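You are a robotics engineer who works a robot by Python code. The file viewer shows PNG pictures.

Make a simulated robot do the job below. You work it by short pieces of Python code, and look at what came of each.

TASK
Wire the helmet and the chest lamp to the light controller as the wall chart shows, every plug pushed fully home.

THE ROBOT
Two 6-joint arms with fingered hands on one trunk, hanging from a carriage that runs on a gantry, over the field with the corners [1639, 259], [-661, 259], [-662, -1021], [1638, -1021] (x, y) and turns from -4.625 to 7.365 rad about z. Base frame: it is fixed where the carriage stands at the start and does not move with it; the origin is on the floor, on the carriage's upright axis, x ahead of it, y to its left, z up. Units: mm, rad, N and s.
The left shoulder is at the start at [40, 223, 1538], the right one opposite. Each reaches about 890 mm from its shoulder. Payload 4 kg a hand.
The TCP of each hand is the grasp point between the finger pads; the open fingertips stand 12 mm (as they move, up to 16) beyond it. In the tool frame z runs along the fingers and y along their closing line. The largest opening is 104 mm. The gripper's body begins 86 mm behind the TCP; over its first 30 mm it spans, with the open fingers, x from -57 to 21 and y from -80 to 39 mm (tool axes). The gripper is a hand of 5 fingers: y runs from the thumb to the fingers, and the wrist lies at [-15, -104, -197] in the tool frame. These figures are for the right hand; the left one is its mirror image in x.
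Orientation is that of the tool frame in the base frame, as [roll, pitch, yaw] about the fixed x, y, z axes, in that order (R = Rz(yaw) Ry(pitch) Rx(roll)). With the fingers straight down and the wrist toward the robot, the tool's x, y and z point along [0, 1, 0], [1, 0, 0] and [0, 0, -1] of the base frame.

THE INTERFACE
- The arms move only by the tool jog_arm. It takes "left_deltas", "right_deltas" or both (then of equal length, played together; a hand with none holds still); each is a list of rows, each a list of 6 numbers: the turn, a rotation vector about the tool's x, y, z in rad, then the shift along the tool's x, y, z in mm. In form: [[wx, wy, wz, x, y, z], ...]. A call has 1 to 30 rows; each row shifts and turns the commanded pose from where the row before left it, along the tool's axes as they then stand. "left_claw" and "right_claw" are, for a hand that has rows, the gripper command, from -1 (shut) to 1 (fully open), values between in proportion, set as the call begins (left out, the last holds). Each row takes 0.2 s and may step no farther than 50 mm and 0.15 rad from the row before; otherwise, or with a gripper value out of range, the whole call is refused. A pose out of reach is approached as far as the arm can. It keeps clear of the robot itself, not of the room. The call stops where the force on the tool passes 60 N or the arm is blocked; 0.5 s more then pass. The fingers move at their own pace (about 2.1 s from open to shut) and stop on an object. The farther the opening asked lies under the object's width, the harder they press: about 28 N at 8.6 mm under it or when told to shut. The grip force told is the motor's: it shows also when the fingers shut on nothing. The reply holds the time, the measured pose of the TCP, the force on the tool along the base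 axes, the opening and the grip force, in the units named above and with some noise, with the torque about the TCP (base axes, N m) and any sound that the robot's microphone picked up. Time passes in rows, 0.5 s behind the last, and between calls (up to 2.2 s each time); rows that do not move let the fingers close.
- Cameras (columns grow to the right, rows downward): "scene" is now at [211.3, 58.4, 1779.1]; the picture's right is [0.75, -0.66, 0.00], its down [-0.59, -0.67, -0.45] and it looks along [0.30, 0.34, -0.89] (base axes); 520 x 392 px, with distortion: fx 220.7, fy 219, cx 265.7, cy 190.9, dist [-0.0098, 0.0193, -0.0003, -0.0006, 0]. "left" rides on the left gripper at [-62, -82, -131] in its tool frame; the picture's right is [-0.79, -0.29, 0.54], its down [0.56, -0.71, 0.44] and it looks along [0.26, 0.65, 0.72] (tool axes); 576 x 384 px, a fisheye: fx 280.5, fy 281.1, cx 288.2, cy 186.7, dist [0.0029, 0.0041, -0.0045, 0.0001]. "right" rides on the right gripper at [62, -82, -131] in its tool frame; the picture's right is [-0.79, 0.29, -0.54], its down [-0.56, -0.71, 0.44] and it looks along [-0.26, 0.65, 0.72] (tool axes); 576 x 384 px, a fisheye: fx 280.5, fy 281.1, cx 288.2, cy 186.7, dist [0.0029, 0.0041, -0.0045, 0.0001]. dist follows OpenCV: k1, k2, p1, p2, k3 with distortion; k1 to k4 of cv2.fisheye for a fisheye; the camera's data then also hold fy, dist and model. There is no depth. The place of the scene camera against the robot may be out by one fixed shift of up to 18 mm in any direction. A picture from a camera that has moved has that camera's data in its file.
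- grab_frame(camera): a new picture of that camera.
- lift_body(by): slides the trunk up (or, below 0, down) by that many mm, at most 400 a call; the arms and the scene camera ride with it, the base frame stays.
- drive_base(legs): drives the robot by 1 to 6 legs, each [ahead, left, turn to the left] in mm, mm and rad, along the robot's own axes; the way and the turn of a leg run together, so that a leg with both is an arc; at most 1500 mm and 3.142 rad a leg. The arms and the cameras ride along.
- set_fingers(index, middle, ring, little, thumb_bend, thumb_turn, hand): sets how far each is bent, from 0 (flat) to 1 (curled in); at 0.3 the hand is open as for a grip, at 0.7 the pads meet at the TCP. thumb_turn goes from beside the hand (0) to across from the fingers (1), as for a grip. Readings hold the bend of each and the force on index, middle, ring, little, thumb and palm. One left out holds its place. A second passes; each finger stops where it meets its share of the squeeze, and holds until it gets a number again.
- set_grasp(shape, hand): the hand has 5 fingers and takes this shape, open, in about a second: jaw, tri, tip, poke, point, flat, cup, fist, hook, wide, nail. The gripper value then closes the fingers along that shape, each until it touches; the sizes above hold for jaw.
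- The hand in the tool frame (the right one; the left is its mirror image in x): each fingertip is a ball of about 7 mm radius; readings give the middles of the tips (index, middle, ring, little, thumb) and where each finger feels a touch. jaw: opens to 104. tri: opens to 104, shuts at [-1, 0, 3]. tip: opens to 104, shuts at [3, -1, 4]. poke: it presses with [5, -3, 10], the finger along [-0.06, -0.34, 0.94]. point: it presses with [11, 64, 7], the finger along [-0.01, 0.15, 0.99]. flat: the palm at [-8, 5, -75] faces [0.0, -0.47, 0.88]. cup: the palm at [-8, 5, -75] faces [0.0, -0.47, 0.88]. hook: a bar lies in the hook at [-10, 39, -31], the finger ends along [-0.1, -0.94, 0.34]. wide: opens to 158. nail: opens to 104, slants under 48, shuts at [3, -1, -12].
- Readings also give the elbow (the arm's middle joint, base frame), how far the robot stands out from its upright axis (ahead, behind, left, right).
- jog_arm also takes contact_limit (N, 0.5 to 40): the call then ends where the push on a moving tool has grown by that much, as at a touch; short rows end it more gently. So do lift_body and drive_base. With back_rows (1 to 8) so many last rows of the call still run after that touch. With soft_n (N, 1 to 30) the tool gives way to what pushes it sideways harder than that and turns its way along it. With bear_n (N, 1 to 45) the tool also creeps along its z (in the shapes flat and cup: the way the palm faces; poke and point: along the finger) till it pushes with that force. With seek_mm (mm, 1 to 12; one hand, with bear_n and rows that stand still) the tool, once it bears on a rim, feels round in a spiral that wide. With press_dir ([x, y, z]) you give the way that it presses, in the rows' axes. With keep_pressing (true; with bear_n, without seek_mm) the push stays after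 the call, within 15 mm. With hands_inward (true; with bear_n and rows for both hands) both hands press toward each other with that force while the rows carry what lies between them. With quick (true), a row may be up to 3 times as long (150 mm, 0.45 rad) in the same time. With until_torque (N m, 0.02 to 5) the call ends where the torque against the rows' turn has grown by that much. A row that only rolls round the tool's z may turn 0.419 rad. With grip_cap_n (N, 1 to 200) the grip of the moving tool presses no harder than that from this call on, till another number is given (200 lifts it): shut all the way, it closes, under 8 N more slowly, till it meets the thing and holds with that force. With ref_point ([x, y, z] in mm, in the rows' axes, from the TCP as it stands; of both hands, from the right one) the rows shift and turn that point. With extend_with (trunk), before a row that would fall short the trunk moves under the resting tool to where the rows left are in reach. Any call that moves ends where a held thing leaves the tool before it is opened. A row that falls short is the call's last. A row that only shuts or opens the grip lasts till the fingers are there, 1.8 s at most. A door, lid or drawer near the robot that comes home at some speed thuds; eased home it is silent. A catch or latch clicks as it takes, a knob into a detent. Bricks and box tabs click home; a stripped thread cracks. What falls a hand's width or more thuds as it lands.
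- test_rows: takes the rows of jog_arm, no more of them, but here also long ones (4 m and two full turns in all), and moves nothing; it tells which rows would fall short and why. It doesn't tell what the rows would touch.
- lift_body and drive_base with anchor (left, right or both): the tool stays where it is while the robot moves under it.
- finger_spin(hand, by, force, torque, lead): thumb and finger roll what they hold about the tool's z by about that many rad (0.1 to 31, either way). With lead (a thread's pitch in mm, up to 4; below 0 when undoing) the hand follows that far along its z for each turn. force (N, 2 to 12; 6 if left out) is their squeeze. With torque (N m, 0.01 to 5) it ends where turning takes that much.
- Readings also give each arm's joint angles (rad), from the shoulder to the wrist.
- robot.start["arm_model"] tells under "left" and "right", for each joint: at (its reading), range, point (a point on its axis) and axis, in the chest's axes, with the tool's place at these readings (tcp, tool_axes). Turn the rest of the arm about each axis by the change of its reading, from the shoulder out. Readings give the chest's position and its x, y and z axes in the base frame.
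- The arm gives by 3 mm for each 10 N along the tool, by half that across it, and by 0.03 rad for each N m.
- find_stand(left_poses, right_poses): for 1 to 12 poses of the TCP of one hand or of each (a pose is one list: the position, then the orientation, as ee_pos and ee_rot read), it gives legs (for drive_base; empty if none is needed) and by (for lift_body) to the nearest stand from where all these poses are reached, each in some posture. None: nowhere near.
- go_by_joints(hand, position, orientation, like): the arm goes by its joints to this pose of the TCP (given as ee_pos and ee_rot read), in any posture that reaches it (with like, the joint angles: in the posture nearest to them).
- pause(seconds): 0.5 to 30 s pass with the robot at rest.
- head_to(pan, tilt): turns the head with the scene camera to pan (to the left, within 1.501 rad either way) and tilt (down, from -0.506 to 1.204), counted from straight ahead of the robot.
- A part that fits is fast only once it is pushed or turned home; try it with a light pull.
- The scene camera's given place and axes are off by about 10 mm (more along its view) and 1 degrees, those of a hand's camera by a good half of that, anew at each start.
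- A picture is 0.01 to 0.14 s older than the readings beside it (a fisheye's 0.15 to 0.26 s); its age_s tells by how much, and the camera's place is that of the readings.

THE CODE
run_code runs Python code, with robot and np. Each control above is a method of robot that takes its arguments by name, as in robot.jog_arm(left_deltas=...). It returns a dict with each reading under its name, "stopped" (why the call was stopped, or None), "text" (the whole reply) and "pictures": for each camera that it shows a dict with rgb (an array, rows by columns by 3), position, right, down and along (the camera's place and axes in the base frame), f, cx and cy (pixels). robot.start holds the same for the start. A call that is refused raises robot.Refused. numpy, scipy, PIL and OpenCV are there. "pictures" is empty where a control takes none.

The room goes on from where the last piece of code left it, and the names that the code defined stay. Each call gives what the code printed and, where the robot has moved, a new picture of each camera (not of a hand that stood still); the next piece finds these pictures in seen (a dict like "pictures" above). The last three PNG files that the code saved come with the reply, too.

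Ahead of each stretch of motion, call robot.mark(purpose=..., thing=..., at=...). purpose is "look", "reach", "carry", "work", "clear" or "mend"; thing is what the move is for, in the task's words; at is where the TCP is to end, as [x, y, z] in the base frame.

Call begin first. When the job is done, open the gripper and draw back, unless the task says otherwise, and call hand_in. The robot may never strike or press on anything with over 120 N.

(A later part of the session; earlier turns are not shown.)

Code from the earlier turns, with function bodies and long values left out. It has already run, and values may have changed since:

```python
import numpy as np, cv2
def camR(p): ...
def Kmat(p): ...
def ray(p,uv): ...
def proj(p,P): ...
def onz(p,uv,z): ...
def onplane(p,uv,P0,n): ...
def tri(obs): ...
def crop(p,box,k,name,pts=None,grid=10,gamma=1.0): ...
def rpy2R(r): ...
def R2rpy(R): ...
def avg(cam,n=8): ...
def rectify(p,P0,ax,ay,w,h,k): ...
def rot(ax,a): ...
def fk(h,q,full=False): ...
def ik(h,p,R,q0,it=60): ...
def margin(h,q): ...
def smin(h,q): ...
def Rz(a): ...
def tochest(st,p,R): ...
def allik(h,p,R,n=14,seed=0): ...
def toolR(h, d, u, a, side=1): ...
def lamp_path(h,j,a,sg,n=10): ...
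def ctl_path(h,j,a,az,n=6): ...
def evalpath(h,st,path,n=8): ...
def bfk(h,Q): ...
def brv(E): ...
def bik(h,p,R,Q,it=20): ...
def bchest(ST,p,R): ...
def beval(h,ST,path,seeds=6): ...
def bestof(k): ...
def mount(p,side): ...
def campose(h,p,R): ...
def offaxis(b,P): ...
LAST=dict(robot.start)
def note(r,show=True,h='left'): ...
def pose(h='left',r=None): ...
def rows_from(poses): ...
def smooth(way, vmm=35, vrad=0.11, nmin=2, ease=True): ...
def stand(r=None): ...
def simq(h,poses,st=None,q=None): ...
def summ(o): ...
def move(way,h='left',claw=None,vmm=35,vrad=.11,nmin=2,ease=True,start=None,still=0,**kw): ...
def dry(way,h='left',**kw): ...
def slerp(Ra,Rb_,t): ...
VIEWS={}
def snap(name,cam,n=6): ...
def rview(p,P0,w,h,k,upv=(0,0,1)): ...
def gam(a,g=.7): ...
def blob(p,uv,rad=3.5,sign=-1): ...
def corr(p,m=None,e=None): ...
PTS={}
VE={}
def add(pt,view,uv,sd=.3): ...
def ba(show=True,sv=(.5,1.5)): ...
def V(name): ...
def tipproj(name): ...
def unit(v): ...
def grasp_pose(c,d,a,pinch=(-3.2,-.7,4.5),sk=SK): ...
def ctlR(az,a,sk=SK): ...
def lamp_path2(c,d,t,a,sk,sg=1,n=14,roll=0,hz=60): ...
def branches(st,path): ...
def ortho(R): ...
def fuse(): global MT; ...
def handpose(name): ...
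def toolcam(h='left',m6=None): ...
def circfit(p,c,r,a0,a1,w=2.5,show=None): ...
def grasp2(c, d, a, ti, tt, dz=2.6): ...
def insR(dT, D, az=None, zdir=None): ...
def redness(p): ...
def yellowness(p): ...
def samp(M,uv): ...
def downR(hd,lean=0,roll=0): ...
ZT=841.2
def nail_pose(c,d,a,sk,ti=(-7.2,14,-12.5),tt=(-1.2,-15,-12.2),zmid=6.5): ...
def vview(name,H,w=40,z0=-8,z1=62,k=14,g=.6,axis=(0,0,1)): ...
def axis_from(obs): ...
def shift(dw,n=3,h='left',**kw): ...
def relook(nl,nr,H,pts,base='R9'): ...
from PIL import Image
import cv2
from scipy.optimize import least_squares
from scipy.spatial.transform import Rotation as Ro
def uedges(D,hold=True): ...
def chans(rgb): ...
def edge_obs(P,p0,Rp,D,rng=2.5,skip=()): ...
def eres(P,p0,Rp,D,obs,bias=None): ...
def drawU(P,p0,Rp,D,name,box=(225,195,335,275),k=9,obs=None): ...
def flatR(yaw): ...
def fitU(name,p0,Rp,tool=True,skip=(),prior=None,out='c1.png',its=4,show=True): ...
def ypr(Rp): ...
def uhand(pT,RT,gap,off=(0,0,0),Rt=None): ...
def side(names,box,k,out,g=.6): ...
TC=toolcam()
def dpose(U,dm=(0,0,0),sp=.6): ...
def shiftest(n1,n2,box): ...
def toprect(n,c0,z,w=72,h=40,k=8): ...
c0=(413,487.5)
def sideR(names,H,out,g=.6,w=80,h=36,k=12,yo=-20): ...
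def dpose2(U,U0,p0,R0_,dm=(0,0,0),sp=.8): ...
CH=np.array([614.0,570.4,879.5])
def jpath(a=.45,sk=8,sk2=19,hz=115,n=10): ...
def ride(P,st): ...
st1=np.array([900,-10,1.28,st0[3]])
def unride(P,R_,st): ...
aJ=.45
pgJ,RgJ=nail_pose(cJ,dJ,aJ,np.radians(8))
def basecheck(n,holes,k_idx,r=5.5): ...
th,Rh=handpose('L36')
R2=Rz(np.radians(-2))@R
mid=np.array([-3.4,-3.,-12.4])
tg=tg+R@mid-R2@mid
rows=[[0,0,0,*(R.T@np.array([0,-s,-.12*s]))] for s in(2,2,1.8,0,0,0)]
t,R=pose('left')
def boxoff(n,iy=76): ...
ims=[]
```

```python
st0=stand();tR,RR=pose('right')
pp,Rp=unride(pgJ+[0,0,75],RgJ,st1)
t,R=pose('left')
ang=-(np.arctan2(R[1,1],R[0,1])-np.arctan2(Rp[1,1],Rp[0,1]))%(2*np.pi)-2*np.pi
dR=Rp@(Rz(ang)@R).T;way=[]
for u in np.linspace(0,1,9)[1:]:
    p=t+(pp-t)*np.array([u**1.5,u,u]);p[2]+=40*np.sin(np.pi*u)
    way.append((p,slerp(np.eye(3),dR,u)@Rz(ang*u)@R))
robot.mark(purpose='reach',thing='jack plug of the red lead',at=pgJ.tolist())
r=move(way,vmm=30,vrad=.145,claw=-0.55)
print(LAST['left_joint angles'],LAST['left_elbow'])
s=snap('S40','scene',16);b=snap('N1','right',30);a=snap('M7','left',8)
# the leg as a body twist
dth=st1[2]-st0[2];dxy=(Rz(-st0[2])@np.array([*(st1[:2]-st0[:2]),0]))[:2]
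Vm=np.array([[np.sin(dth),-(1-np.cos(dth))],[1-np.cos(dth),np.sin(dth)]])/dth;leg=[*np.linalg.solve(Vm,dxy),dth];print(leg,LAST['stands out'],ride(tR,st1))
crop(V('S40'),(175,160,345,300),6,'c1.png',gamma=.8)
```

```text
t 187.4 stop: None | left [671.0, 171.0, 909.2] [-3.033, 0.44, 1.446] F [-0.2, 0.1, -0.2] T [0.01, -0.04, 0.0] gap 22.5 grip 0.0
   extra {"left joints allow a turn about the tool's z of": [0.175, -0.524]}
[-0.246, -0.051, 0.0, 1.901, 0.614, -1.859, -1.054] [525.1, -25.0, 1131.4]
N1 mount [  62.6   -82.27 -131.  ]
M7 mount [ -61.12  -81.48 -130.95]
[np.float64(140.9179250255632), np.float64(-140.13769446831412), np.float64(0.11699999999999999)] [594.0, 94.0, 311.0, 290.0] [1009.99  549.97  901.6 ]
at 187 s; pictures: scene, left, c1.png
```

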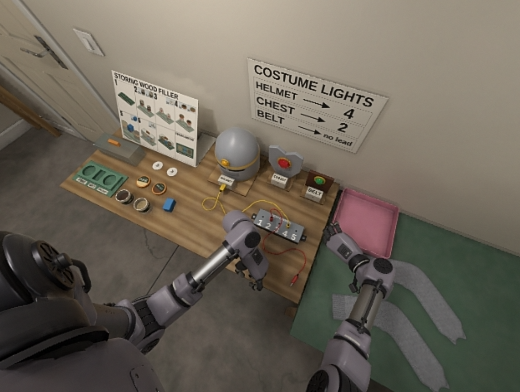

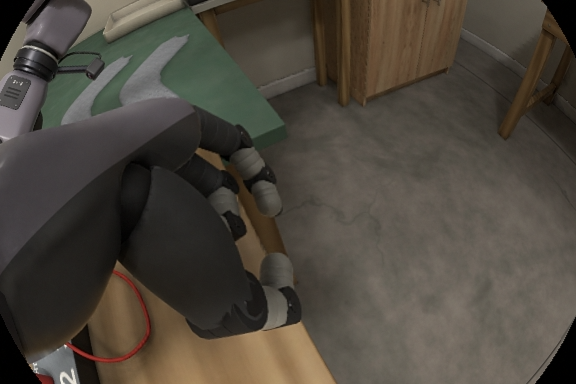

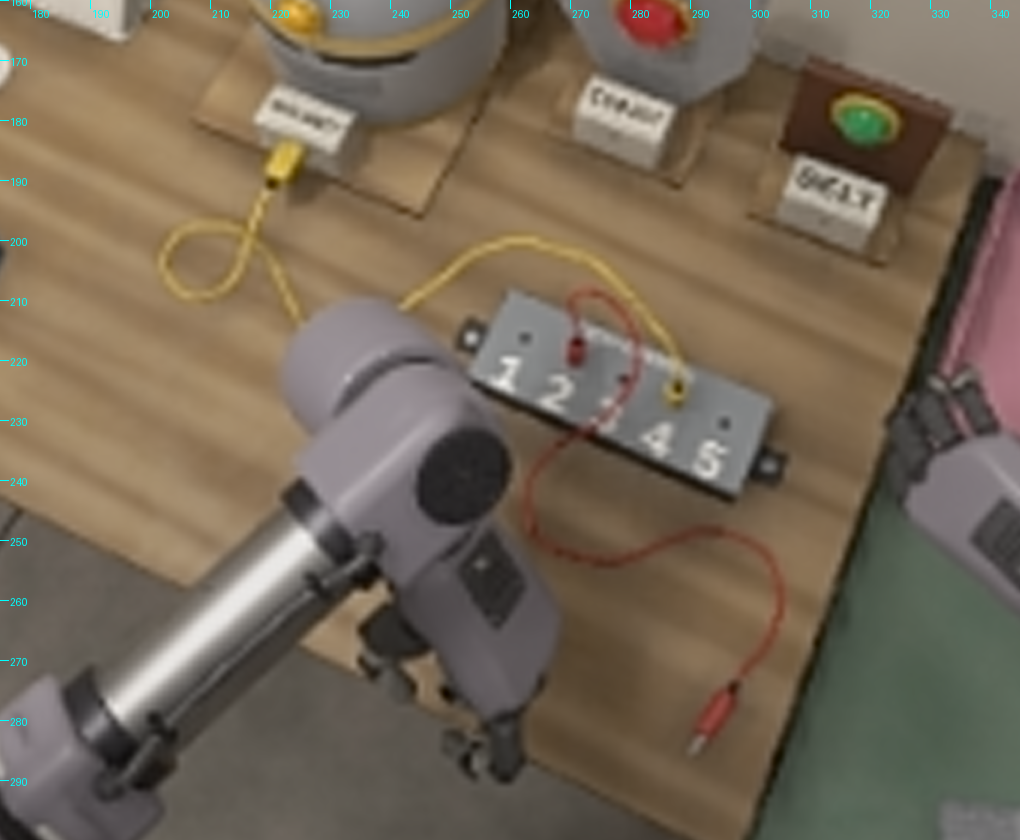

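```python
S=V('S40');print(onz(S,(290.3,285.6),846.5),onz(S,(297.1,274.3),846.5))
crop(V('N1'),(255,0,385,140),7,'c2.png',gamma=.7)
robot.mark(purpose='reach',thing='jack plug of the red lead',at=(pgJ+[0,0,75]).tolist())
r=note(robot.drive_base(legs=[[float(x) for x in leg]]))
print(stand(),pose('right')[0],LAST['left_joint angles'])
r=robot.pause(seconds=.5) if False else None
a=snap('M8','left',20);b=snap('N2','right',40);s=snap('S41','scene',12)
crop(V('M8'),(250,200,370,320),8,'c1.png',gamma=.8,pts=[proj(V('M8'),PTS[k]) for k in('rA_tip','rA_rel')])
Image.fromarray(gam(VIEWS['N2']['rgb'],.8).astype(np.uint8)).resize((1152,768),Image.LANCZOS).save('c3.png')
```

```text
[815.03 221.85 846.5 ] [823.19 267.45 846.5 ]
t 189.2 stop: None | left [818.2, 247.3, 908.7] [-3.035, 0.441, 1.559] F [0.2, 0.8, 0.6] T [0.0, 0.0, -0.01] gap 22.5 grip 0.1
[ 899.5   -10.3     1.28 1473.3 ] [1011.1  547.9  901.3] [-0.246, -0.051, 0.0, 1.902, 0.614, -1.857, -1.052]
M8 mount [ -63.55  -79.62 -131.91]
N2 mount [  61.23  -81.43 -129.28]
at 189 s; pictures: scene, right, left, c2.png, c1.png, c3.png
```

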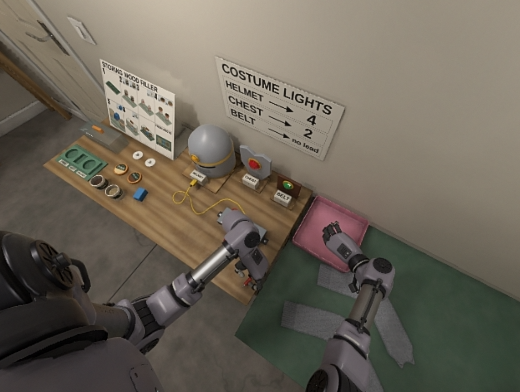

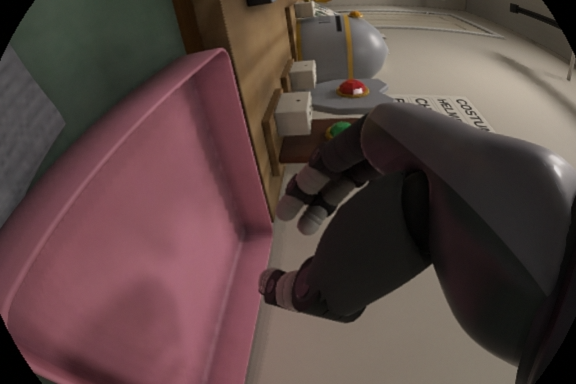

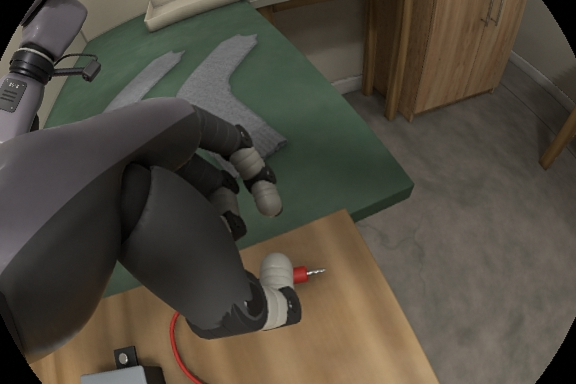

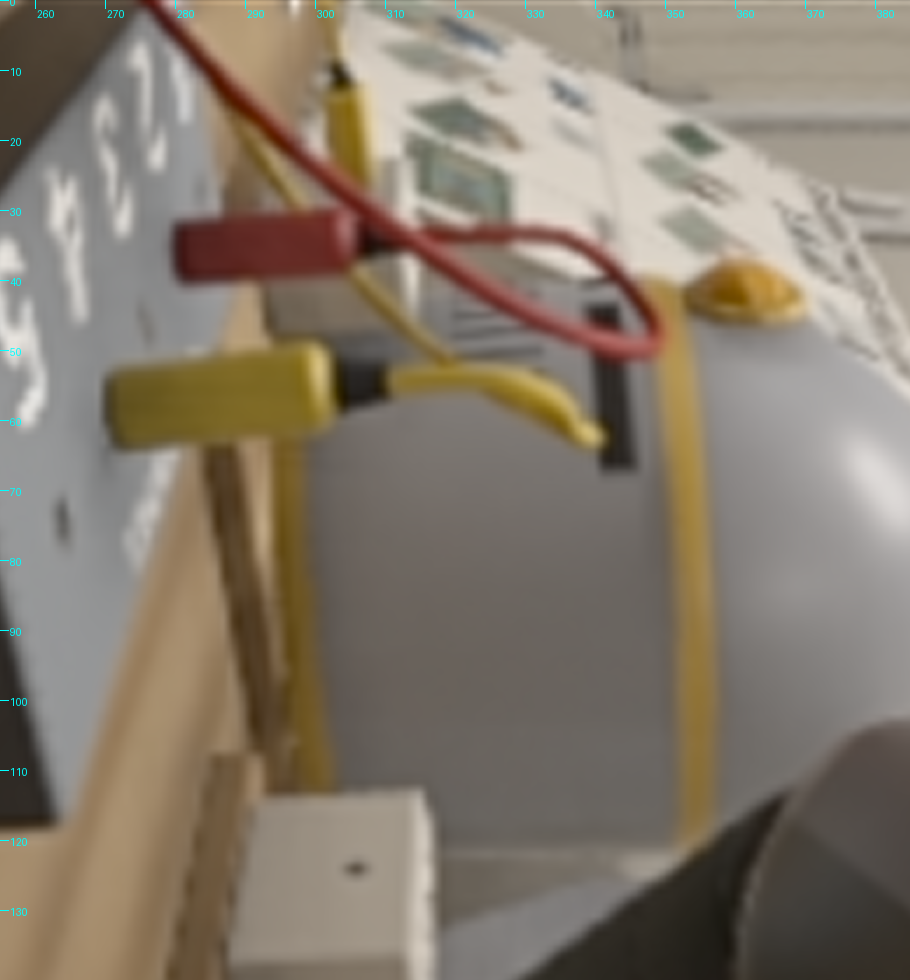

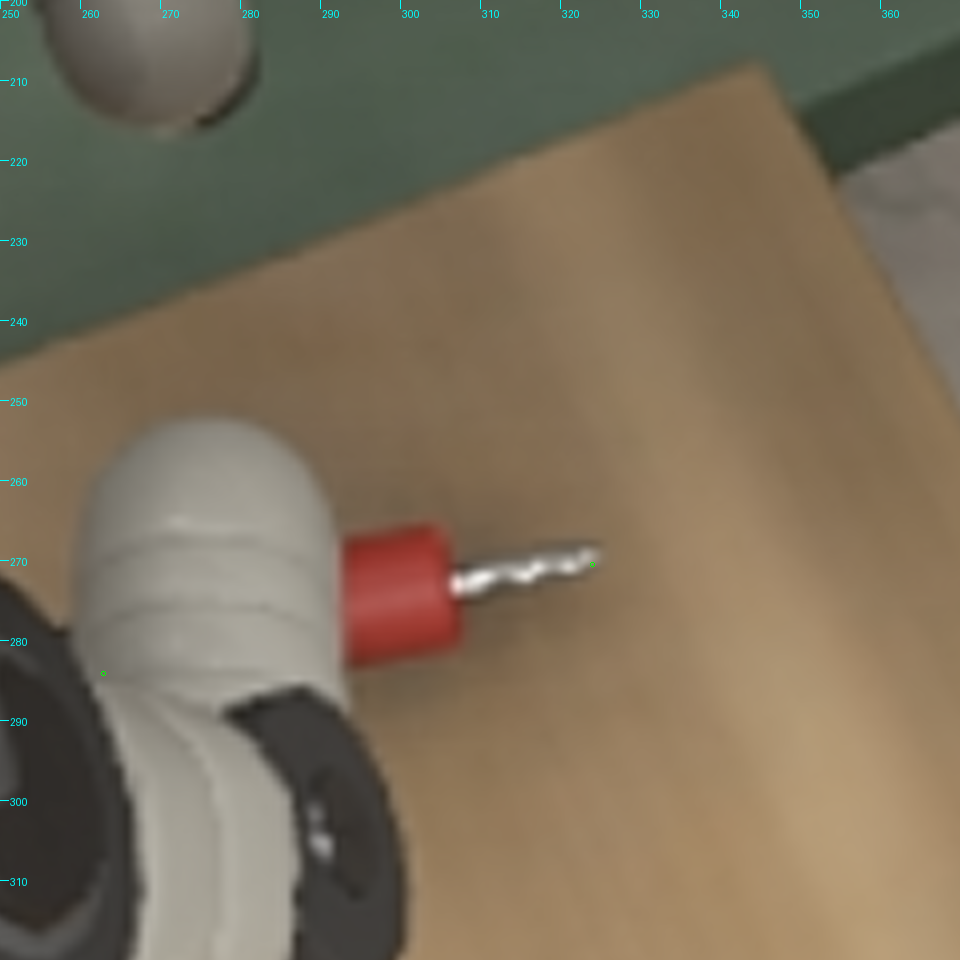

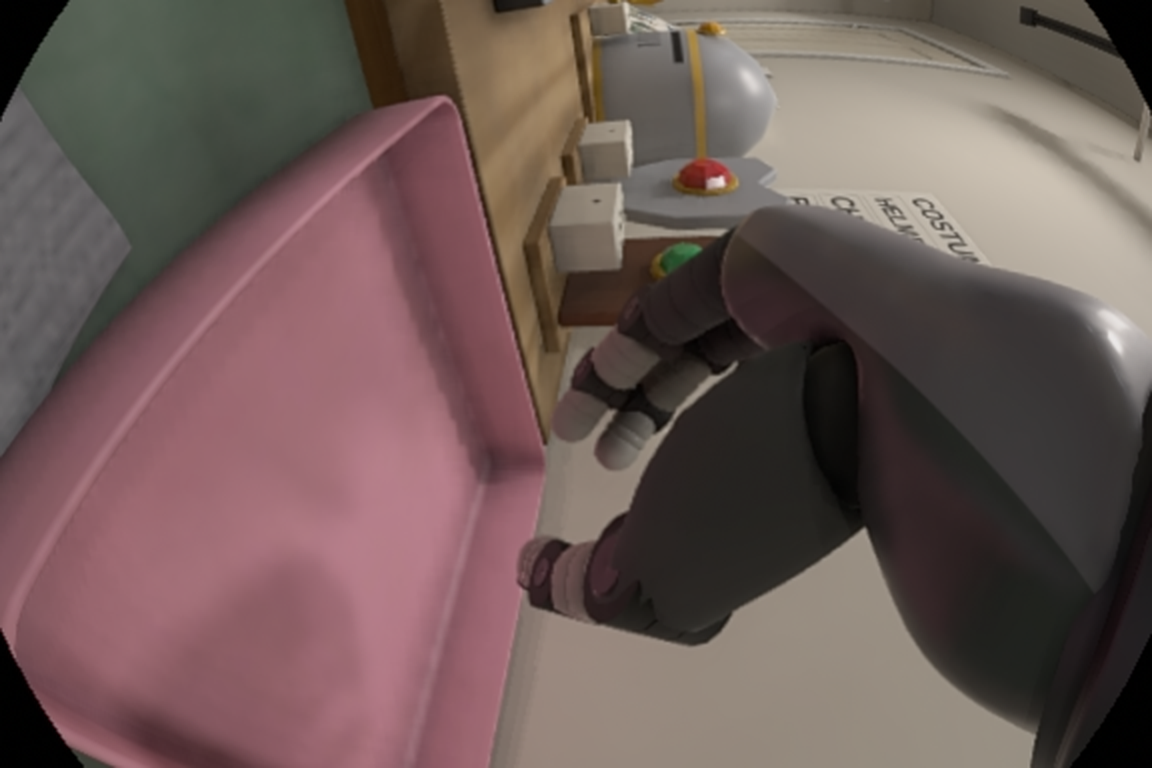

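```python
P=V('M8');zJ=ZT+6
e1=[onz(P,uv,zJ) for uv in[(293,267),(305,265.2)]];e2=[onz(P,uv,zJ) for uv in[(293.5,283.2),(307.5,280.6)]]
tipJ=onz(P,(325,269.5),zJ);frJ=onz(P,(306.3,273),zJ);print(e1,e2,tipJ,frJ,unit(tipJ-frJ),unit(e1[1]-e1[0]),unit(e2[1]-e2[0]))
dJ=unit(np.array([-.176,-.984,0]));cJ=frJ-15*dJ;print(cJ)
pgJ,RgJ=nail_pose(cJ,dJ,aJ,np.radians(10));print(pgJ)
robot.mark(purpose='reach',thing='jack plug of the red lead',at=pgJ.tolist())
r=move([(pgJ+[0,0,40],RgJ),(pgJ+[0,0,13],RgJ)],vmm=18,still=1)
t,R=pose('left');print(t-pgJ,[(t+R@np.array(x)).round(1) for x in LAST['left_fingertips']])
a=snap('M9','left',30)
side(['M9'],(230,205,335,275),10,'c1.png',g=.8)
```

```text
[array([826.44, 242.1 , 847.2 ]), array([824.07, 233.15, 847.2 ])] [array([814.25, 246.5 , 847.2 ]), array([811.95, 236.14, 847.2 ])] [814.59 220.71 847.2 ] [817.87 234.66 847.2 ] [-0.23 -0.97  0.  ] [-0.26 -0.97  0.  ] [-0.22 -0.98  0.  ]
[820.51 249.42 847.2 ]
[819.72 247.97 834.75]
t 190.7 stop: None | left [821.1, 247.3, 846.9] [-3.027, 0.441, 1.605] F [-1.3, -0.1, -0.8] T [0.01, -0.01, 0.01] gap 22.5 grip 0.0
   extra {"left joints allow a turn about the tool's z of": [0.698, -0.698]}
[ 1.38 -0.67 12.15] [array([840. , 244.8, 859. ]), array([821.3, 276.6, 884.6]), array([818.5, 294.7, 886.2]), array([815.1, 311.8, 885.8]), array([802.1, 252.4, 860.8])]
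M9 mount [ -62.74  -82.89 -132.29]
at 191 s; pictures: scene, left, c1.png
```

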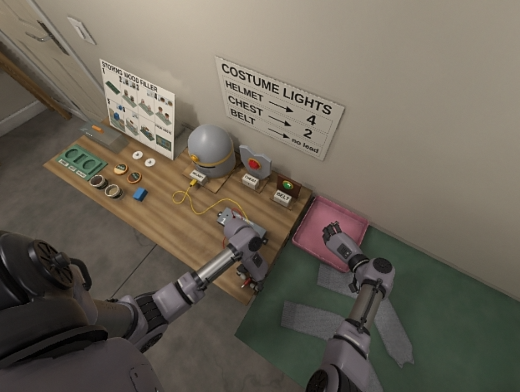

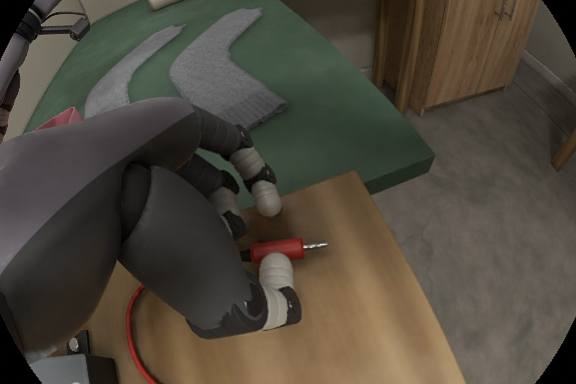

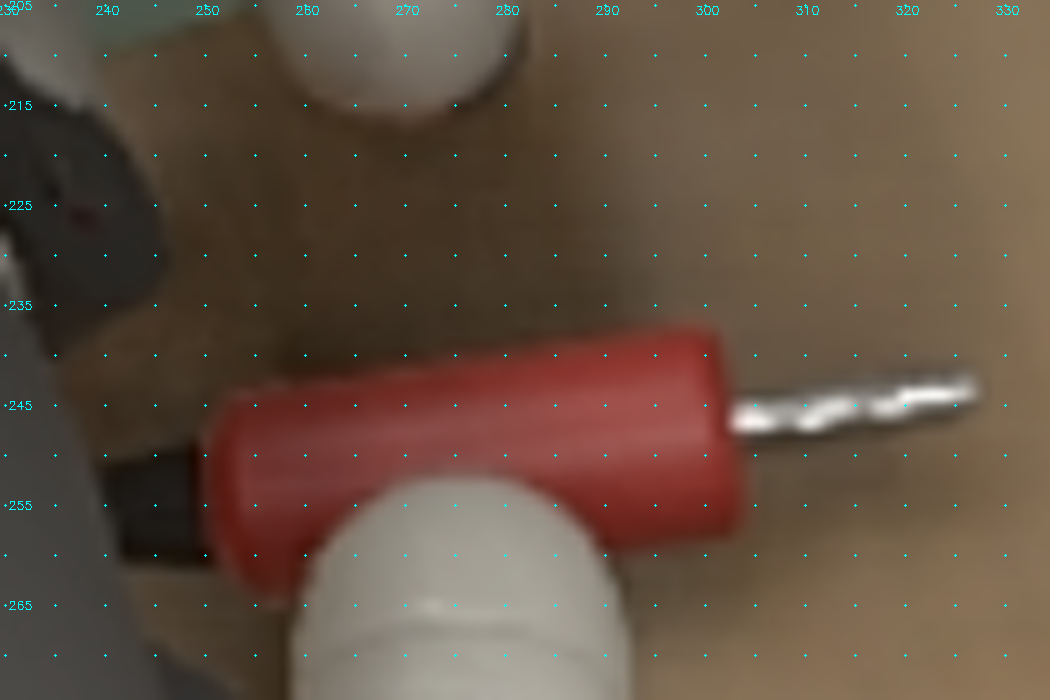

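```python
P=V('M9');th,Rh=handpose('M9')
f1,r1,t1=[onz(P,uv,ZT+5.8) for uv in[(302.7,247.3),(252.5,254),(327.5,243.7)]]
print(f1,r1,t1,np.linalg.norm(f1-r1),np.linalg.norm(t1-f1),unit(t1-r1),th)
dd=unit(t1-r1);cJ=f1-15*dd;cJ[2]=847
pgJ,RgJ=nail_pose(cJ,dd,aJ,np.radians(11));print(cJ,pgJ-th,Ro.from_matrix(RgJ@Rh.T).as_rotvec())
ps=[(th,Rh),(th*.5+.5*(pgJ+[0,0,2]),slerp(Rh,RgJ,.6))]+[(pgJ+[0,0,z],RgJ) for z in(3.5,2,1,0,-1,-2,-3)]
rows=rows_from(ps);print(np.round(rows,2))
```

```text
[813.87 235.56 847.  ] [820.29 263.13 847.  ] [810.62 222.14 847.  ] 28.309737282998206 13.800976222834754 [-0.23 -0.97  0.  ] [820.11 247.18 848.73]
[817.31 250.16 847.  ] [ -3.65   1.56 -13.98] [ 0.   -0.01 -0.04]
[[ 0.01  0.    0.02  3.3  -1.21  5.24]
 [ 0.01  0.    0.02  2.62 -1.4   3.91]
 [ 0.    0.    0.    0.64  0.15  1.35]
 [ 0.    0.    0.    0.42  0.1   0.9 ]
 [ 0.    0.    0.    0.42  0.1   0.9 ]
 [ 0.    0.    0.    0.42  0.1   0.9 ]
 [ 0.    0.    0.    0.42  0.1   0.9 ]
 [ 0.    0.    0.    0.42  0.1   0.9 ]]
at 191 s; pictures: none, as the robot has not moved
```

```python
ps=[(th,Rh),(np.array([*(th*.3+.7*pgJ)[:2],pgJ[2]+9.5]),slerp(Rh,RgJ,.6)),(pgJ+[0,0,5.5],RgJ)]+[(pgJ+[0,0,z],RgJ) for z in(3.5,2,1,0,-1,-2,-3)]
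robot.mark(purpose='reach',thing='jack plug of the red lead',at=pgJ.tolist())
r=note(robot.jog_arm(left_deltas=np.array(rows_from(ps)).tolist(),contact_limit=3))
t,R=pose('left');print(t-pgJ,[(t+R@np.array(x)).round(1) for x in (LAST['left_fingertips'][0],LAST['left_fingertips'][4])])
a=snap('M10','left',20)
if abs(t[2]-pgJ[2])<2.5:
    r=note(robot.jog_arm(left_deltas=[[0]*6]*6,left_claw=-1,grip_cap_n=6,bear_n=3,press_dir=(R.T@np.array([0,0,-1.])).tolist()))
    t,R=pose('left');print(t-pgJ,LAST['left_fingertips'],[(t+R@np.array(x)).round(1) for x in (LAST['left_fingertips'][0],LAST['left_fingertips'][4])])
a=snap('M11','left',30)
side(['M10','M11'],(230,205,335,260),10,'c1.png',g=.8)
```

```text
t 192.8 stop: stopped in row 8 (left hand): the force on the tool changed by as much as was asked; the commanded pose now lies on the row's line, as far along as the tool got | left [817.5, 248.4, 835.8] [-3.037, 0.443, 1.56] F [-0.2, 0.1, 0.7] T [0.0, 0.01, 0.0] gap 22.8 grip 0.0
   extra {'left_touch': [[-2.6, 16.9, -6.1], None, None, None, None], "left joints allow a turn about the tool's z of": [0.698, -0.698], 'stopped in row 8 (left hand)': "the force on the tool changed by as much as was asked; the commanded pose now lies on the row's line, as far along as the tool got"}
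[ 1.03 -0.34  1.05] [array([836.2, 245.2, 848.1]), array([798.6, 254.3, 849.5])]
M10 mount [ -61.35  -81.65 -130.77]
t 194.9 stop: None | left [817.6, 249.3, 835.2] [-3.037, 0.443, 1.56] F [-0.4, -0.5, 2.6] T [0.05, 0.0, 0.03] gap 8.7 grip 5.6
   extra {'left_mean force': [-0.56, -0.43, 2.84], 'left_touch': [[-5.7, 4.6, -11.4], None, None, None, [-0.2, -8.2, -9.7]], 'right_mean force': [0.03, 0.27, 0.09], "left joints allow a turn about the tool's z of": [0.698, -0.698]}
[1.13 0.56 0.45] [[-7.7, 8.0, -13.6], [10.0, -3.8, -57.4], [27.5, -5.7, -64.9], [42.6, -8.8, -68.8], [-0.7, -12.5, -14.1]] [array([827. , 247.7, 850. ]), array([806.7, 255.4, 849.3])]
M11 mount [ -60.87  -83.7  -131.12]
at 195 s; pictures: scene, left, c1.png
```

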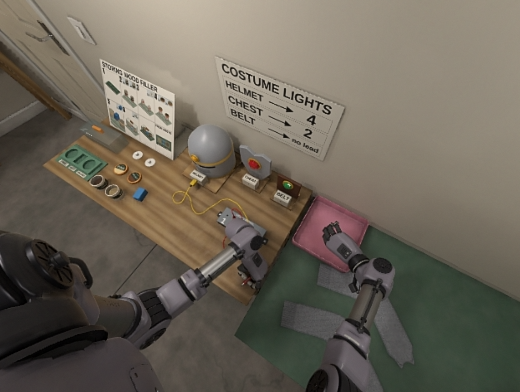

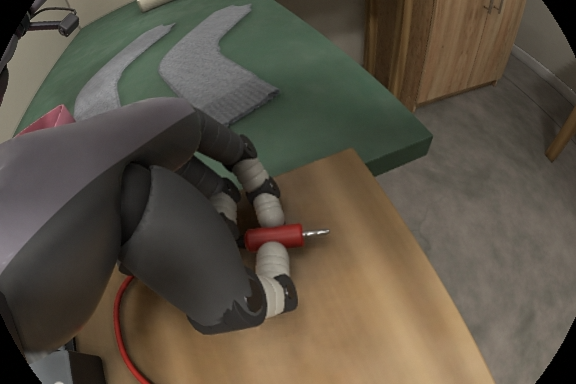

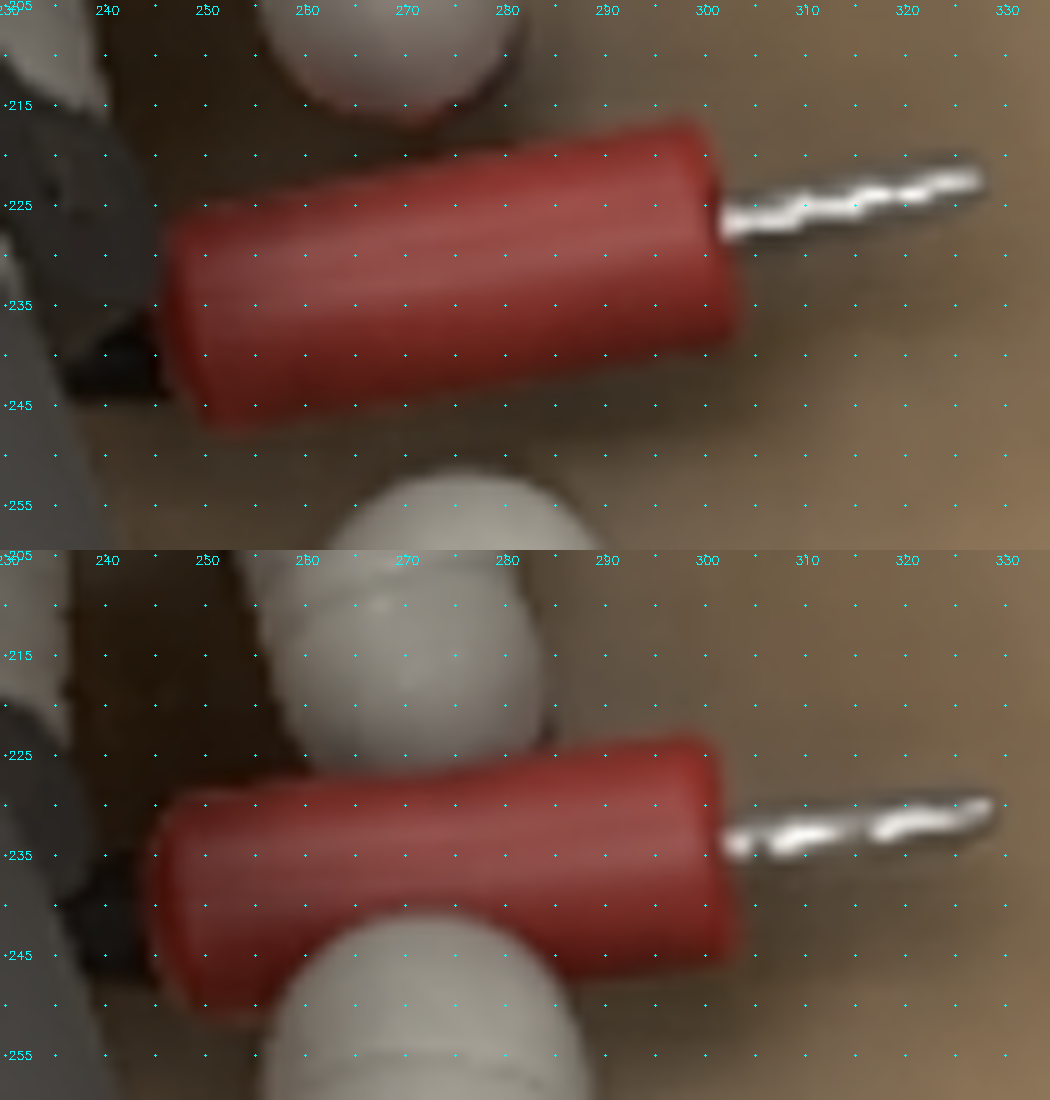

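```python
P=V('M10');th0,Rh0=handpose('M10')
f1,r1,t1=[onz(P,uv,ZT+5.8) for uv in[(301.5,227.3),(248.3,236.3),(328,222.5)]]
LB=np.linalg.norm(f1-r1);LP=np.linalg.norm(t1-f1);print(th0,f1,LB,LP)
def jpose(uvs,tips,sp=.7,d0=(-.86,-.27,.43),pitch=None):
    # uvs: tip, middle of the body's front, middle of its rear; the axis passes near the middle of the fingertips
    m=(np.array(tips[0])+np.array(tips[4]))/2
    def f(v):
        d_=unit(v[3:]);e=np.ravel([proj(TC,v[:3]+d_*s)-np.array(uv) for s,uv in zip((LP,0,-LB),uvs)])/.35
        w=m-v[:3];w=w-d_*(w@d_);return np.r_[e,w/sp,(np.linalg.norm(v[3:])-1)*50,(d_-np.array(d0))/.1]
    so=least_squares(f,np.r_[m+15*np.array(d0),d0]);v=so.x;d_=unit(v[3:]);print('front',v[:3],'dir',d_,'pinch behind the front',(v[:3]-m)@d_,'res',so.fun[:9].round(1));return v[:3],d_
fT,dT=jpose([(329.2,230.3),(301.8,234.3),(247,240)],LAST['left_fingertips'],d0=Rh0.T@unit(t1-r1))
th,Rh=handpose('M11');print(th+Rh@fT,Rh@dT)
def jhand(fT,dT,tipw,Rnow,D=(0,1.,0),roll=0):
    # turn about the vertical, then the least turn that lays the held direction along D
    w=Rnow@dT;D=unit(np.array(D,float));R1=Rz(np.arctan2(D[1],D[0])-np.arctan2(w[1],w[0]))@Rnow;w=R1@dT;ax=np.cross(w,D)
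    R1=Ro.from_rotvec(ax*(np.arcsin(min(1,np.linalg.norm(ax)))/max(1e-9,np.linalg.norm(ax)))).as_matrix()@R1;R1=rot(D,roll)@R1
    return np.array(tipw)-R1@(fT+LP*dT),R1
t,R=pose('left')
pf,Rf=jhand(fT,dT,CH+[0,-45,30],R);print(pf,R2rpy(Rf))
w=R@dT;ang=(np.pi/2-np.arctan2(w[1],w[0]))%(2*np.pi);dR=Rf@(Rz(ang)@R).T;print(np.degrees(ang))
key=[(0,t+[0,0,45]),(.2,[790,258,905]),(.42,[735,278,935]),(.64,[672,315,958]),(.84,[628,380,968]),(.97,[pf[0]+2,455,958]),(1,pf+[0,-8,28]),(1,pf)]
way=[(np.array(p,float),slerp(np.eye(3),dR,u)@Rz(ang*u)@R) for u,p in key]
ps=smooth([(t+[0,0,25],R)]+way,vmm=24,vrad=.14);o=simq('left',ps);summ(o);print(len(ps))
for (p,_),k in list(zip(ps,o))[::3]: print(p.round(),k)
pe,Re=jhand(fT,dT,CH+[0,LP,0],R);print('camera when home',pe+Re@TC['position'],pe)
```

```text
[817.73 248.56 835.62] [816.28 234.62 847.  ] 28.359890630792282 14.018248975031867
front [-17.08  -6.67  -6.34] dir [-0.87 -0.24  0.44] pinch behind the front 15.504423172365524 res [ 0.5  0.4 -0.1 -0.9 -0.4  0.1 -0.8  1.1 -1. ]
[809.5  237.88 848.85] [-0.29 -0.96 -0.  ]
[611.77 497.8  895.83] [-3.04  0.44 -1.29]
196.96922500388033
ok True margin 0.24 sing 0.97 maxdq 0.20 q end [-0.03  0.06  1.4  -0.64 -1.38  2.41]
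31
[818. 249. 860.] (True, 0.28, np.float64(1.33), array([-0.21, -0.03,  1.71,  0.62, -1.73, -1.14]))
[815. 250. 890.] (True, 0.33, np.float64(1.19), array([-0.29,  0.02,  1.88,  0.7 , -1.68, -0.94]))
[795. 256. 902.] (True, 0.49, np.float64(1.1), array([-0.46,  0.16,  2.02,  0.8 , -1.36, -0.58]))
[769. 265. 918.] (True, 0.38, np.float64(1.01), array([-0.64,  0.24,  2.13,  0.74, -1.03, -0.2 ]))
[737. 277. 934.] (True, 0.32, np.float64(1.03), array([-0.77,  0.25,  2.19,  0.49, -0.77,  0.26]))
[702. 294. 948.] (True, 0.31, np.float64(1.07), array([-0.84,  0.19,  2.19,  0.09, -0.66,  0.82]))
[668. 319. 959.] (True, 0.34, np.float64(0.97), array([-0.81,  0.13,  2.15, -0.3 , -0.74,  1.38]))
[639. 355. 967.] (True, 0.41, np.float64(1.09), array([-0.68,  0.08,  2.11, -0.51, -1.  ,  1.76]))
[620. 411. 966.] (True, 0.45, np.float64(1.21), array([-0.41,  0.05,  1.96, -0.61, -1.32,  2.03]))
[612. 478. 942.] (True, 0.46, np.float64(1.37), array([-0.12,  0.06,  1.64, -0.63, -1.48,  2.29]))
[612. 498. 896.] (True, 0.46, np.float64(1.31), array([-0.03,  0.06,  1.4 , -0.64, -1.38,  2.41]))
camera when home [ 675.08  574.52 1007.6 ] [611.77 556.82 865.83]
at 195 s; pictures: none, as the robot has not moved
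```

```python
robot.mark(purpose='carry',thing="jack plug of the red lead to the chest lamp's hole",at=pf.tolist())
t,R=pose('left')
rows=[[0]*6]*2+[[0,0,0,*(R.T@np.array([0,0,s]))] for s in(3,6,8,8)]
r=note(robot.jog_arm(left_deltas=rows,left_claw=-1,grip_cap_n=18))
print(LAST['left_fingertips'])
a=snap('M12','left',12)
if LAST['left_finger_gap']>3 and LAST['left_touch'][0] is not None and not r['stopped']:
    r=move(way,vmm=24,vrad=.14,still=1)
    print(LAST['left_fingertips'],LAST['left_joint angles'])
a=snap('M13','left',30);b=snap('N3','right',60)
side(['M12','M13'],(230,205,335,260),10,'c1.png',g=.8)
crop(V('N3'),(275,10,365,110),9,'c2.png',gamma=.7,pts=[proj(V('N3'),CH)])
```

```text
t 196.6 stop: None | left [817.1, 249.1, 858.7] [-3.037, 0.443, 1.558] F [0.6, -0.3, 0.4] T [0.0, 0.01, 0.0] gap 5.7 grip 7.9
   extra {'left_touch': [[-4.2, 3.4, -9.9], None, None, None, [-0.3, -7.9, -11.0]], "left joints allow a turn about the tool's z of": [0.524, -0.698]}
[[-6.9, 6.0, -11.9], [10.0, -2.1, -58.4], [26.9, -4.1, -66.0], [42.9, -7.1, -71.2], [0.2, -13.5, -12.7]]
M12 mount [ -62.58  -81.81 -131.39]
t 203.0 stop: None | left [614.6, 498.2, 896.3] [-3.034, 0.448, -1.285] F [-0.2, -0.1, -0.3] T [0.01, 0.0, 0.01] gap 5.2 grip 7.6
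   extra {'left_touch': [[-4.7, 2.6, -8.9], None, None, None, [-2.1, -6.8, -10.5]], "left joints allow a turn about the tool's z of": [1.92, -0.873]}
t 203.2 stop: None | left [614.4, 498.0, 896.4] [-3.034, 0.448, -1.285] F [-0.7, 0.4, -0.4] T [0.0, -0.02, 0.04] gap 5.3 grip 8.2
   extra {'left_mean force': [0.44, 0.16, 0.0], 'left_touch': [[-4.4, 2.8, -10.0], None, None, None, [-2.1, -6.3, -9.9]], 'right_mean force': [0.06, 0.17, -0.05], "left joints allow a turn about the tool's z of": [1.92, -0.873]}
[[-6.9, 6.0, -11.9], [10.0, -2.1, -58.4], [26.9, -4.1, -66.0], [42.9, -7.1, -71.2], [-1.0, -11.9, -13.6]] [-0.033, 0.059, 0.0, 1.401, -0.639, -1.377, 2.407]
M13 mount [ -62.07  -81.96 -131.21]
N3 mount [  62.41  -82.59 -130.88]
at 203 s; pictures: scene, left, c1.png, c2.png
```

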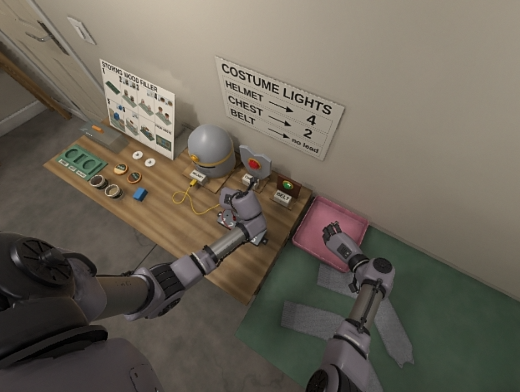

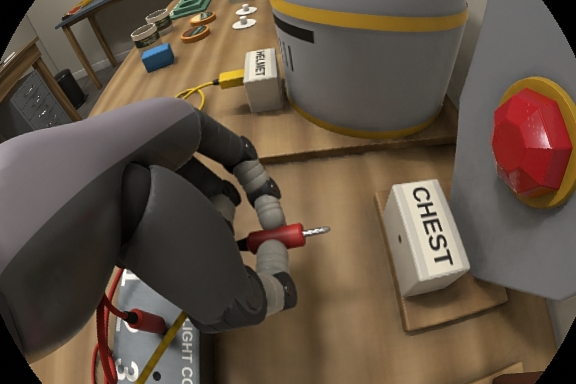

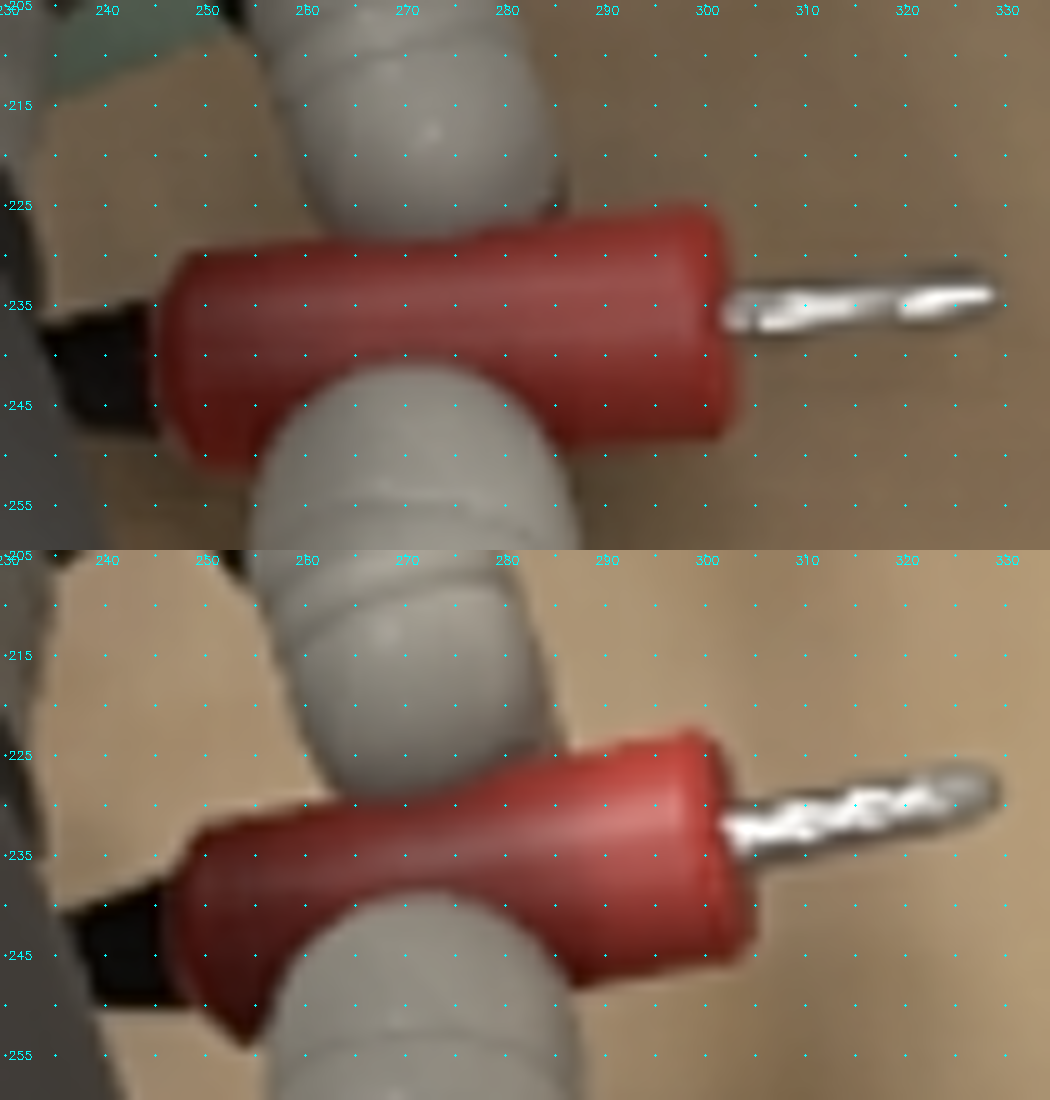

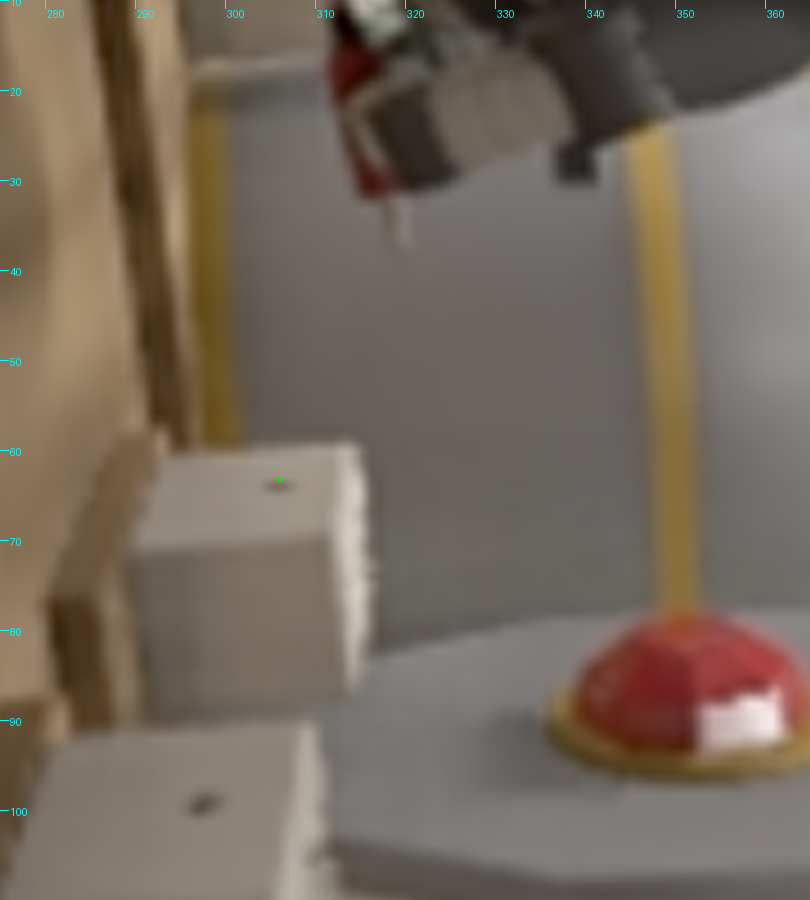

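```python
crop(V('M13'),(380,215,425,265),16,'c1.png',grid=5)
PL=V('M13');PR=V('N3');th,Rh=handpose('M13')
fT1,dT1=jpose([(329.8,228.2),(302.5,233.5),(250,243)],LAST['left_fingertips'],d0=dT)
print(th,'tip',th+Rh@(fT1+LP*dT1),'dir',Rh@dT1,PL['position'],PR['position'])
def dark(P,uv,r=4):
    g=P['rgb'].mean(2);x,y=int(round(uv[0])),int(round(uv[1]));w=g[y-r:y+r+1,x-r:x+r+1];bg=np.median(np.r_[w[0],w[-1],w[:,0],w[:,-1]]);m=np.clip(bg-w-.15*(bg-w.min()),0,None)
    yy,xx=np.mgrid[-r:r+1,-r:r+1];return np.array([x+(m*xx).sum()/m.sum(),y+(m*yy).sum()/m.sum()])
hl=dark(PL,(400,239),6);hr=dark(PR,(306,64),3);print(hl,hr)
print('hole',tri([(PL,hl),(PR,hr)]),onz(PL,hl,879.5))
print('tip',tri([(PL,(329.8,228.2)),(PR,(319.3,37.8))]))
def sideJ(names,H,out,g=.6,w=90,h=60,k=10,yo=-35,zo=15):
    ims=[]
    for n in names:
        im=gam(rectify(V(n),H+[0,yo,zo],np.array([0,1.,0]),np.array([0,0,-1.]),w,h,k),g).astype(np.uint8).copy()
        im[int((h/2+zo)*k),::5]=(0,255,0);im[::5,int((w/2-yo)*k)]=(0,255,0)
        for z in range(-30,60,5):
            if z and abs(z-zo)<h/2: im[int((h/2+zo-z)*k),::2*k]=(0,255,255)
        ims.append(im)
    Image.fromarray(np.vstack(ims)).save(out)
HR=onplane(PR,hr,CH,np.array([1.,0,0]));print(HR)
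sideJ(['N3'],HR,'c2.png',w=110,yo=-45)
```

```text
front [-17.99  -7.51  -7.7 ] dir [-0.92 -0.26  0.28] pinch behind the front 15.571865825985467 res [ 0.6 -0.2 -0.3  0.1 -0.5 -0.2 -0.5  0.8 -1. ]
[614.69 498.38 896.8 ] tip [617.7  526.1  914.65] dir [0.01 0.98 0.17] [ 677.73  515.46 1038.77] [1103.99  422.65  928.72]
[399.36 238.58] [305.76  64.04]
hole (array([614.64, 571.61, 878.69]), [0.1, 0.1]) [614.95 571.26 879.5 ]
tip (array([613.84, 525.88, 906.96]), [0.8, 0.8])
[614.   571.87 878.64]
at 203 s; pictures: c1.png, c2.png
```

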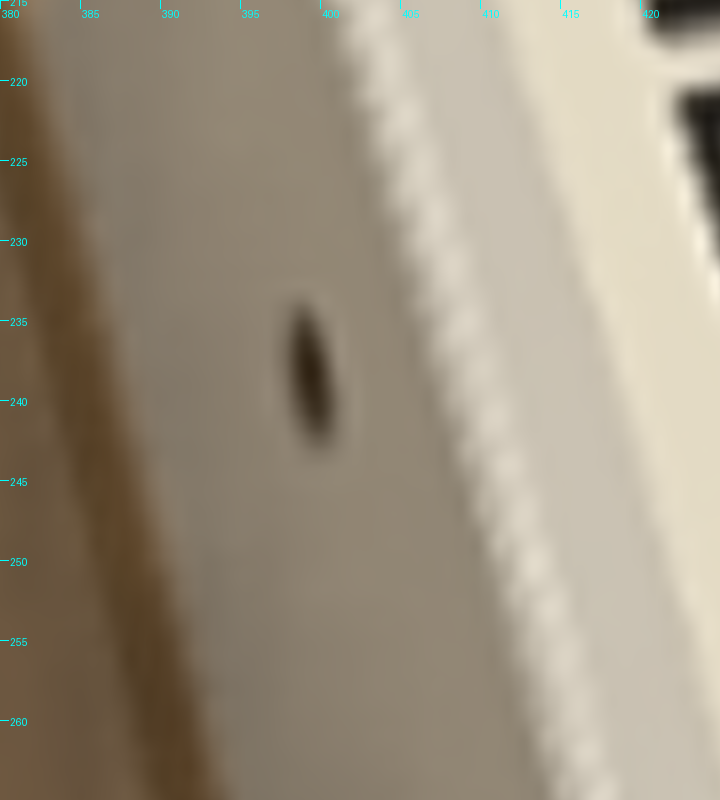

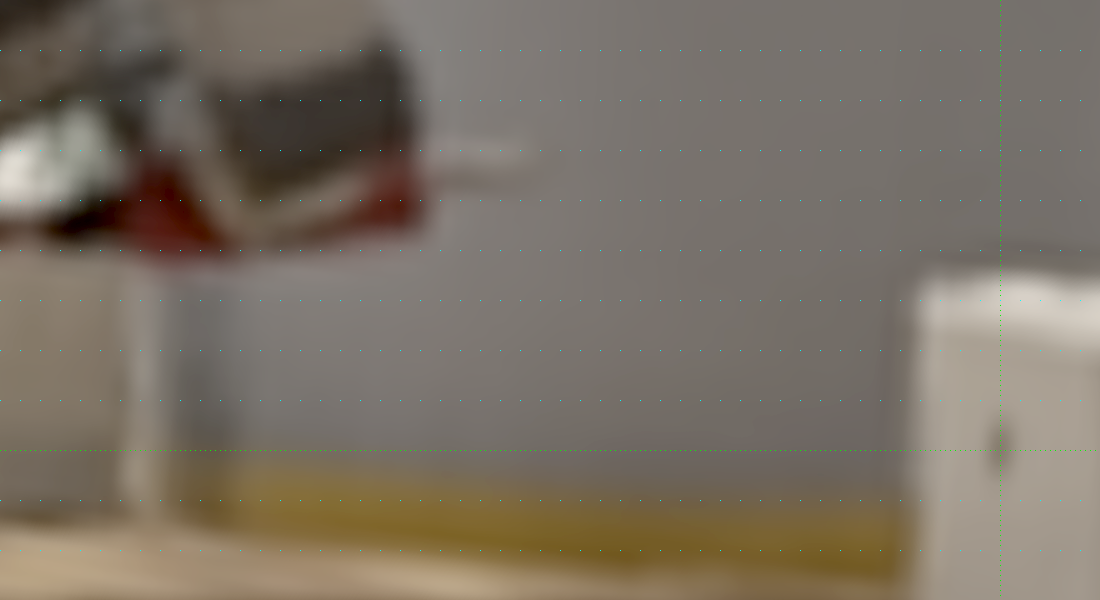

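```python
g=PR['rgb']
def edge_x(P,y,x0,x1,ch):
    pr=ch(P['rgb'][y-1:y+2,x0:x1].mean(0));d_=np.abs(np.diff(pr));j=np.argmax(d_[1:-1])+1;o=.5*(d_[j-1]-d_[j+1])/(d_[j-1]-2*d_[j]+d_[j+1]);return x0+j+.5+o
for y in(5,15,25,35,45):
    x=edge_x(PR,y,214,236,lambda c:c.sum(-1));print(y,round(x,2),onplane(PR,(x,y),np.array([857.,0,0]),np.array([1.,0,0])))
print('belt',onplane(PR,dark(PR,(297.5,99),3),np.array(PTS['belt']),np.array([1.,0,0])))
# the body's lower edge in the side view
red=lambda c:c[...,0]-c[...,1]
pts=[]
for y in range(17,32):
    x=edge_x(PR,y,307,317,lambda c:c[...,1]);X=onplane(PR,(x,y),HR,np.array([1.,0,0]));pts.append(X-HR)
pts=np.array(pts);print(pts[:,1:].round(1).tolist(),np.degrees(np.arctan(np.polyfit(pts[:,1],pts[:,2],1)[0])))
# vertical edges
for nm,xs,y0,y1 in(('chest far',range(295,313,3),56,63),('chest near',range(292,311,3),67,74),('belt far',range(284,307,4),88,95)):
    o=[]
    for x in xs:
        pr=g[y0:y1,x-1:x+2].mean(1).sum(-1);d_=np.abs(np.diff(pr));j=np.argmax(d_[1:-1])+1;oo=.5*(d_[j-1]-d_[j+1])/(d_[j-1]-2*d_[j]+d_[j+1]);o.append(onplane(PR,(x,y0+j+.5+oo),HR,np.array([1.,0,0])))
    o=np.array(o);print(nm,np.degrees(np.polyfit(o[:,2],o[:,1],1)[0]))
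```

```text
5 220.78 [857.   432.41 836.97]
15 222.71 [857.   441.92 836.77]
25 224.98 [857.   451.55 836.85]
35 227.31 [857.   461.28 836.98]
45 229.76 [857.   471.13 837.19]
belt [769.2  571.93 878.84]
[[-84.8, 19.0], [-83.1, 18.8], [-81.3, 18.8], [-79.5, 18.8], [-77.7, 18.6], [-76.0, 18.7], [-74.1, 19.2], [-72.3, 19.3], [-70.6, 19.3], [-68.7, 19.6], [-66.9, 20.0], [-65.1, 20.5], [-63.2, 21.2], [-61.4, 21.4], [-59.6, 21.4]] 6.533731232516696
chest far 0.15876592953996682
chest near -0.6897598494864232
belt far 0.20486197763176048
at 203 s; pictures: none, as the robot has not moved
```

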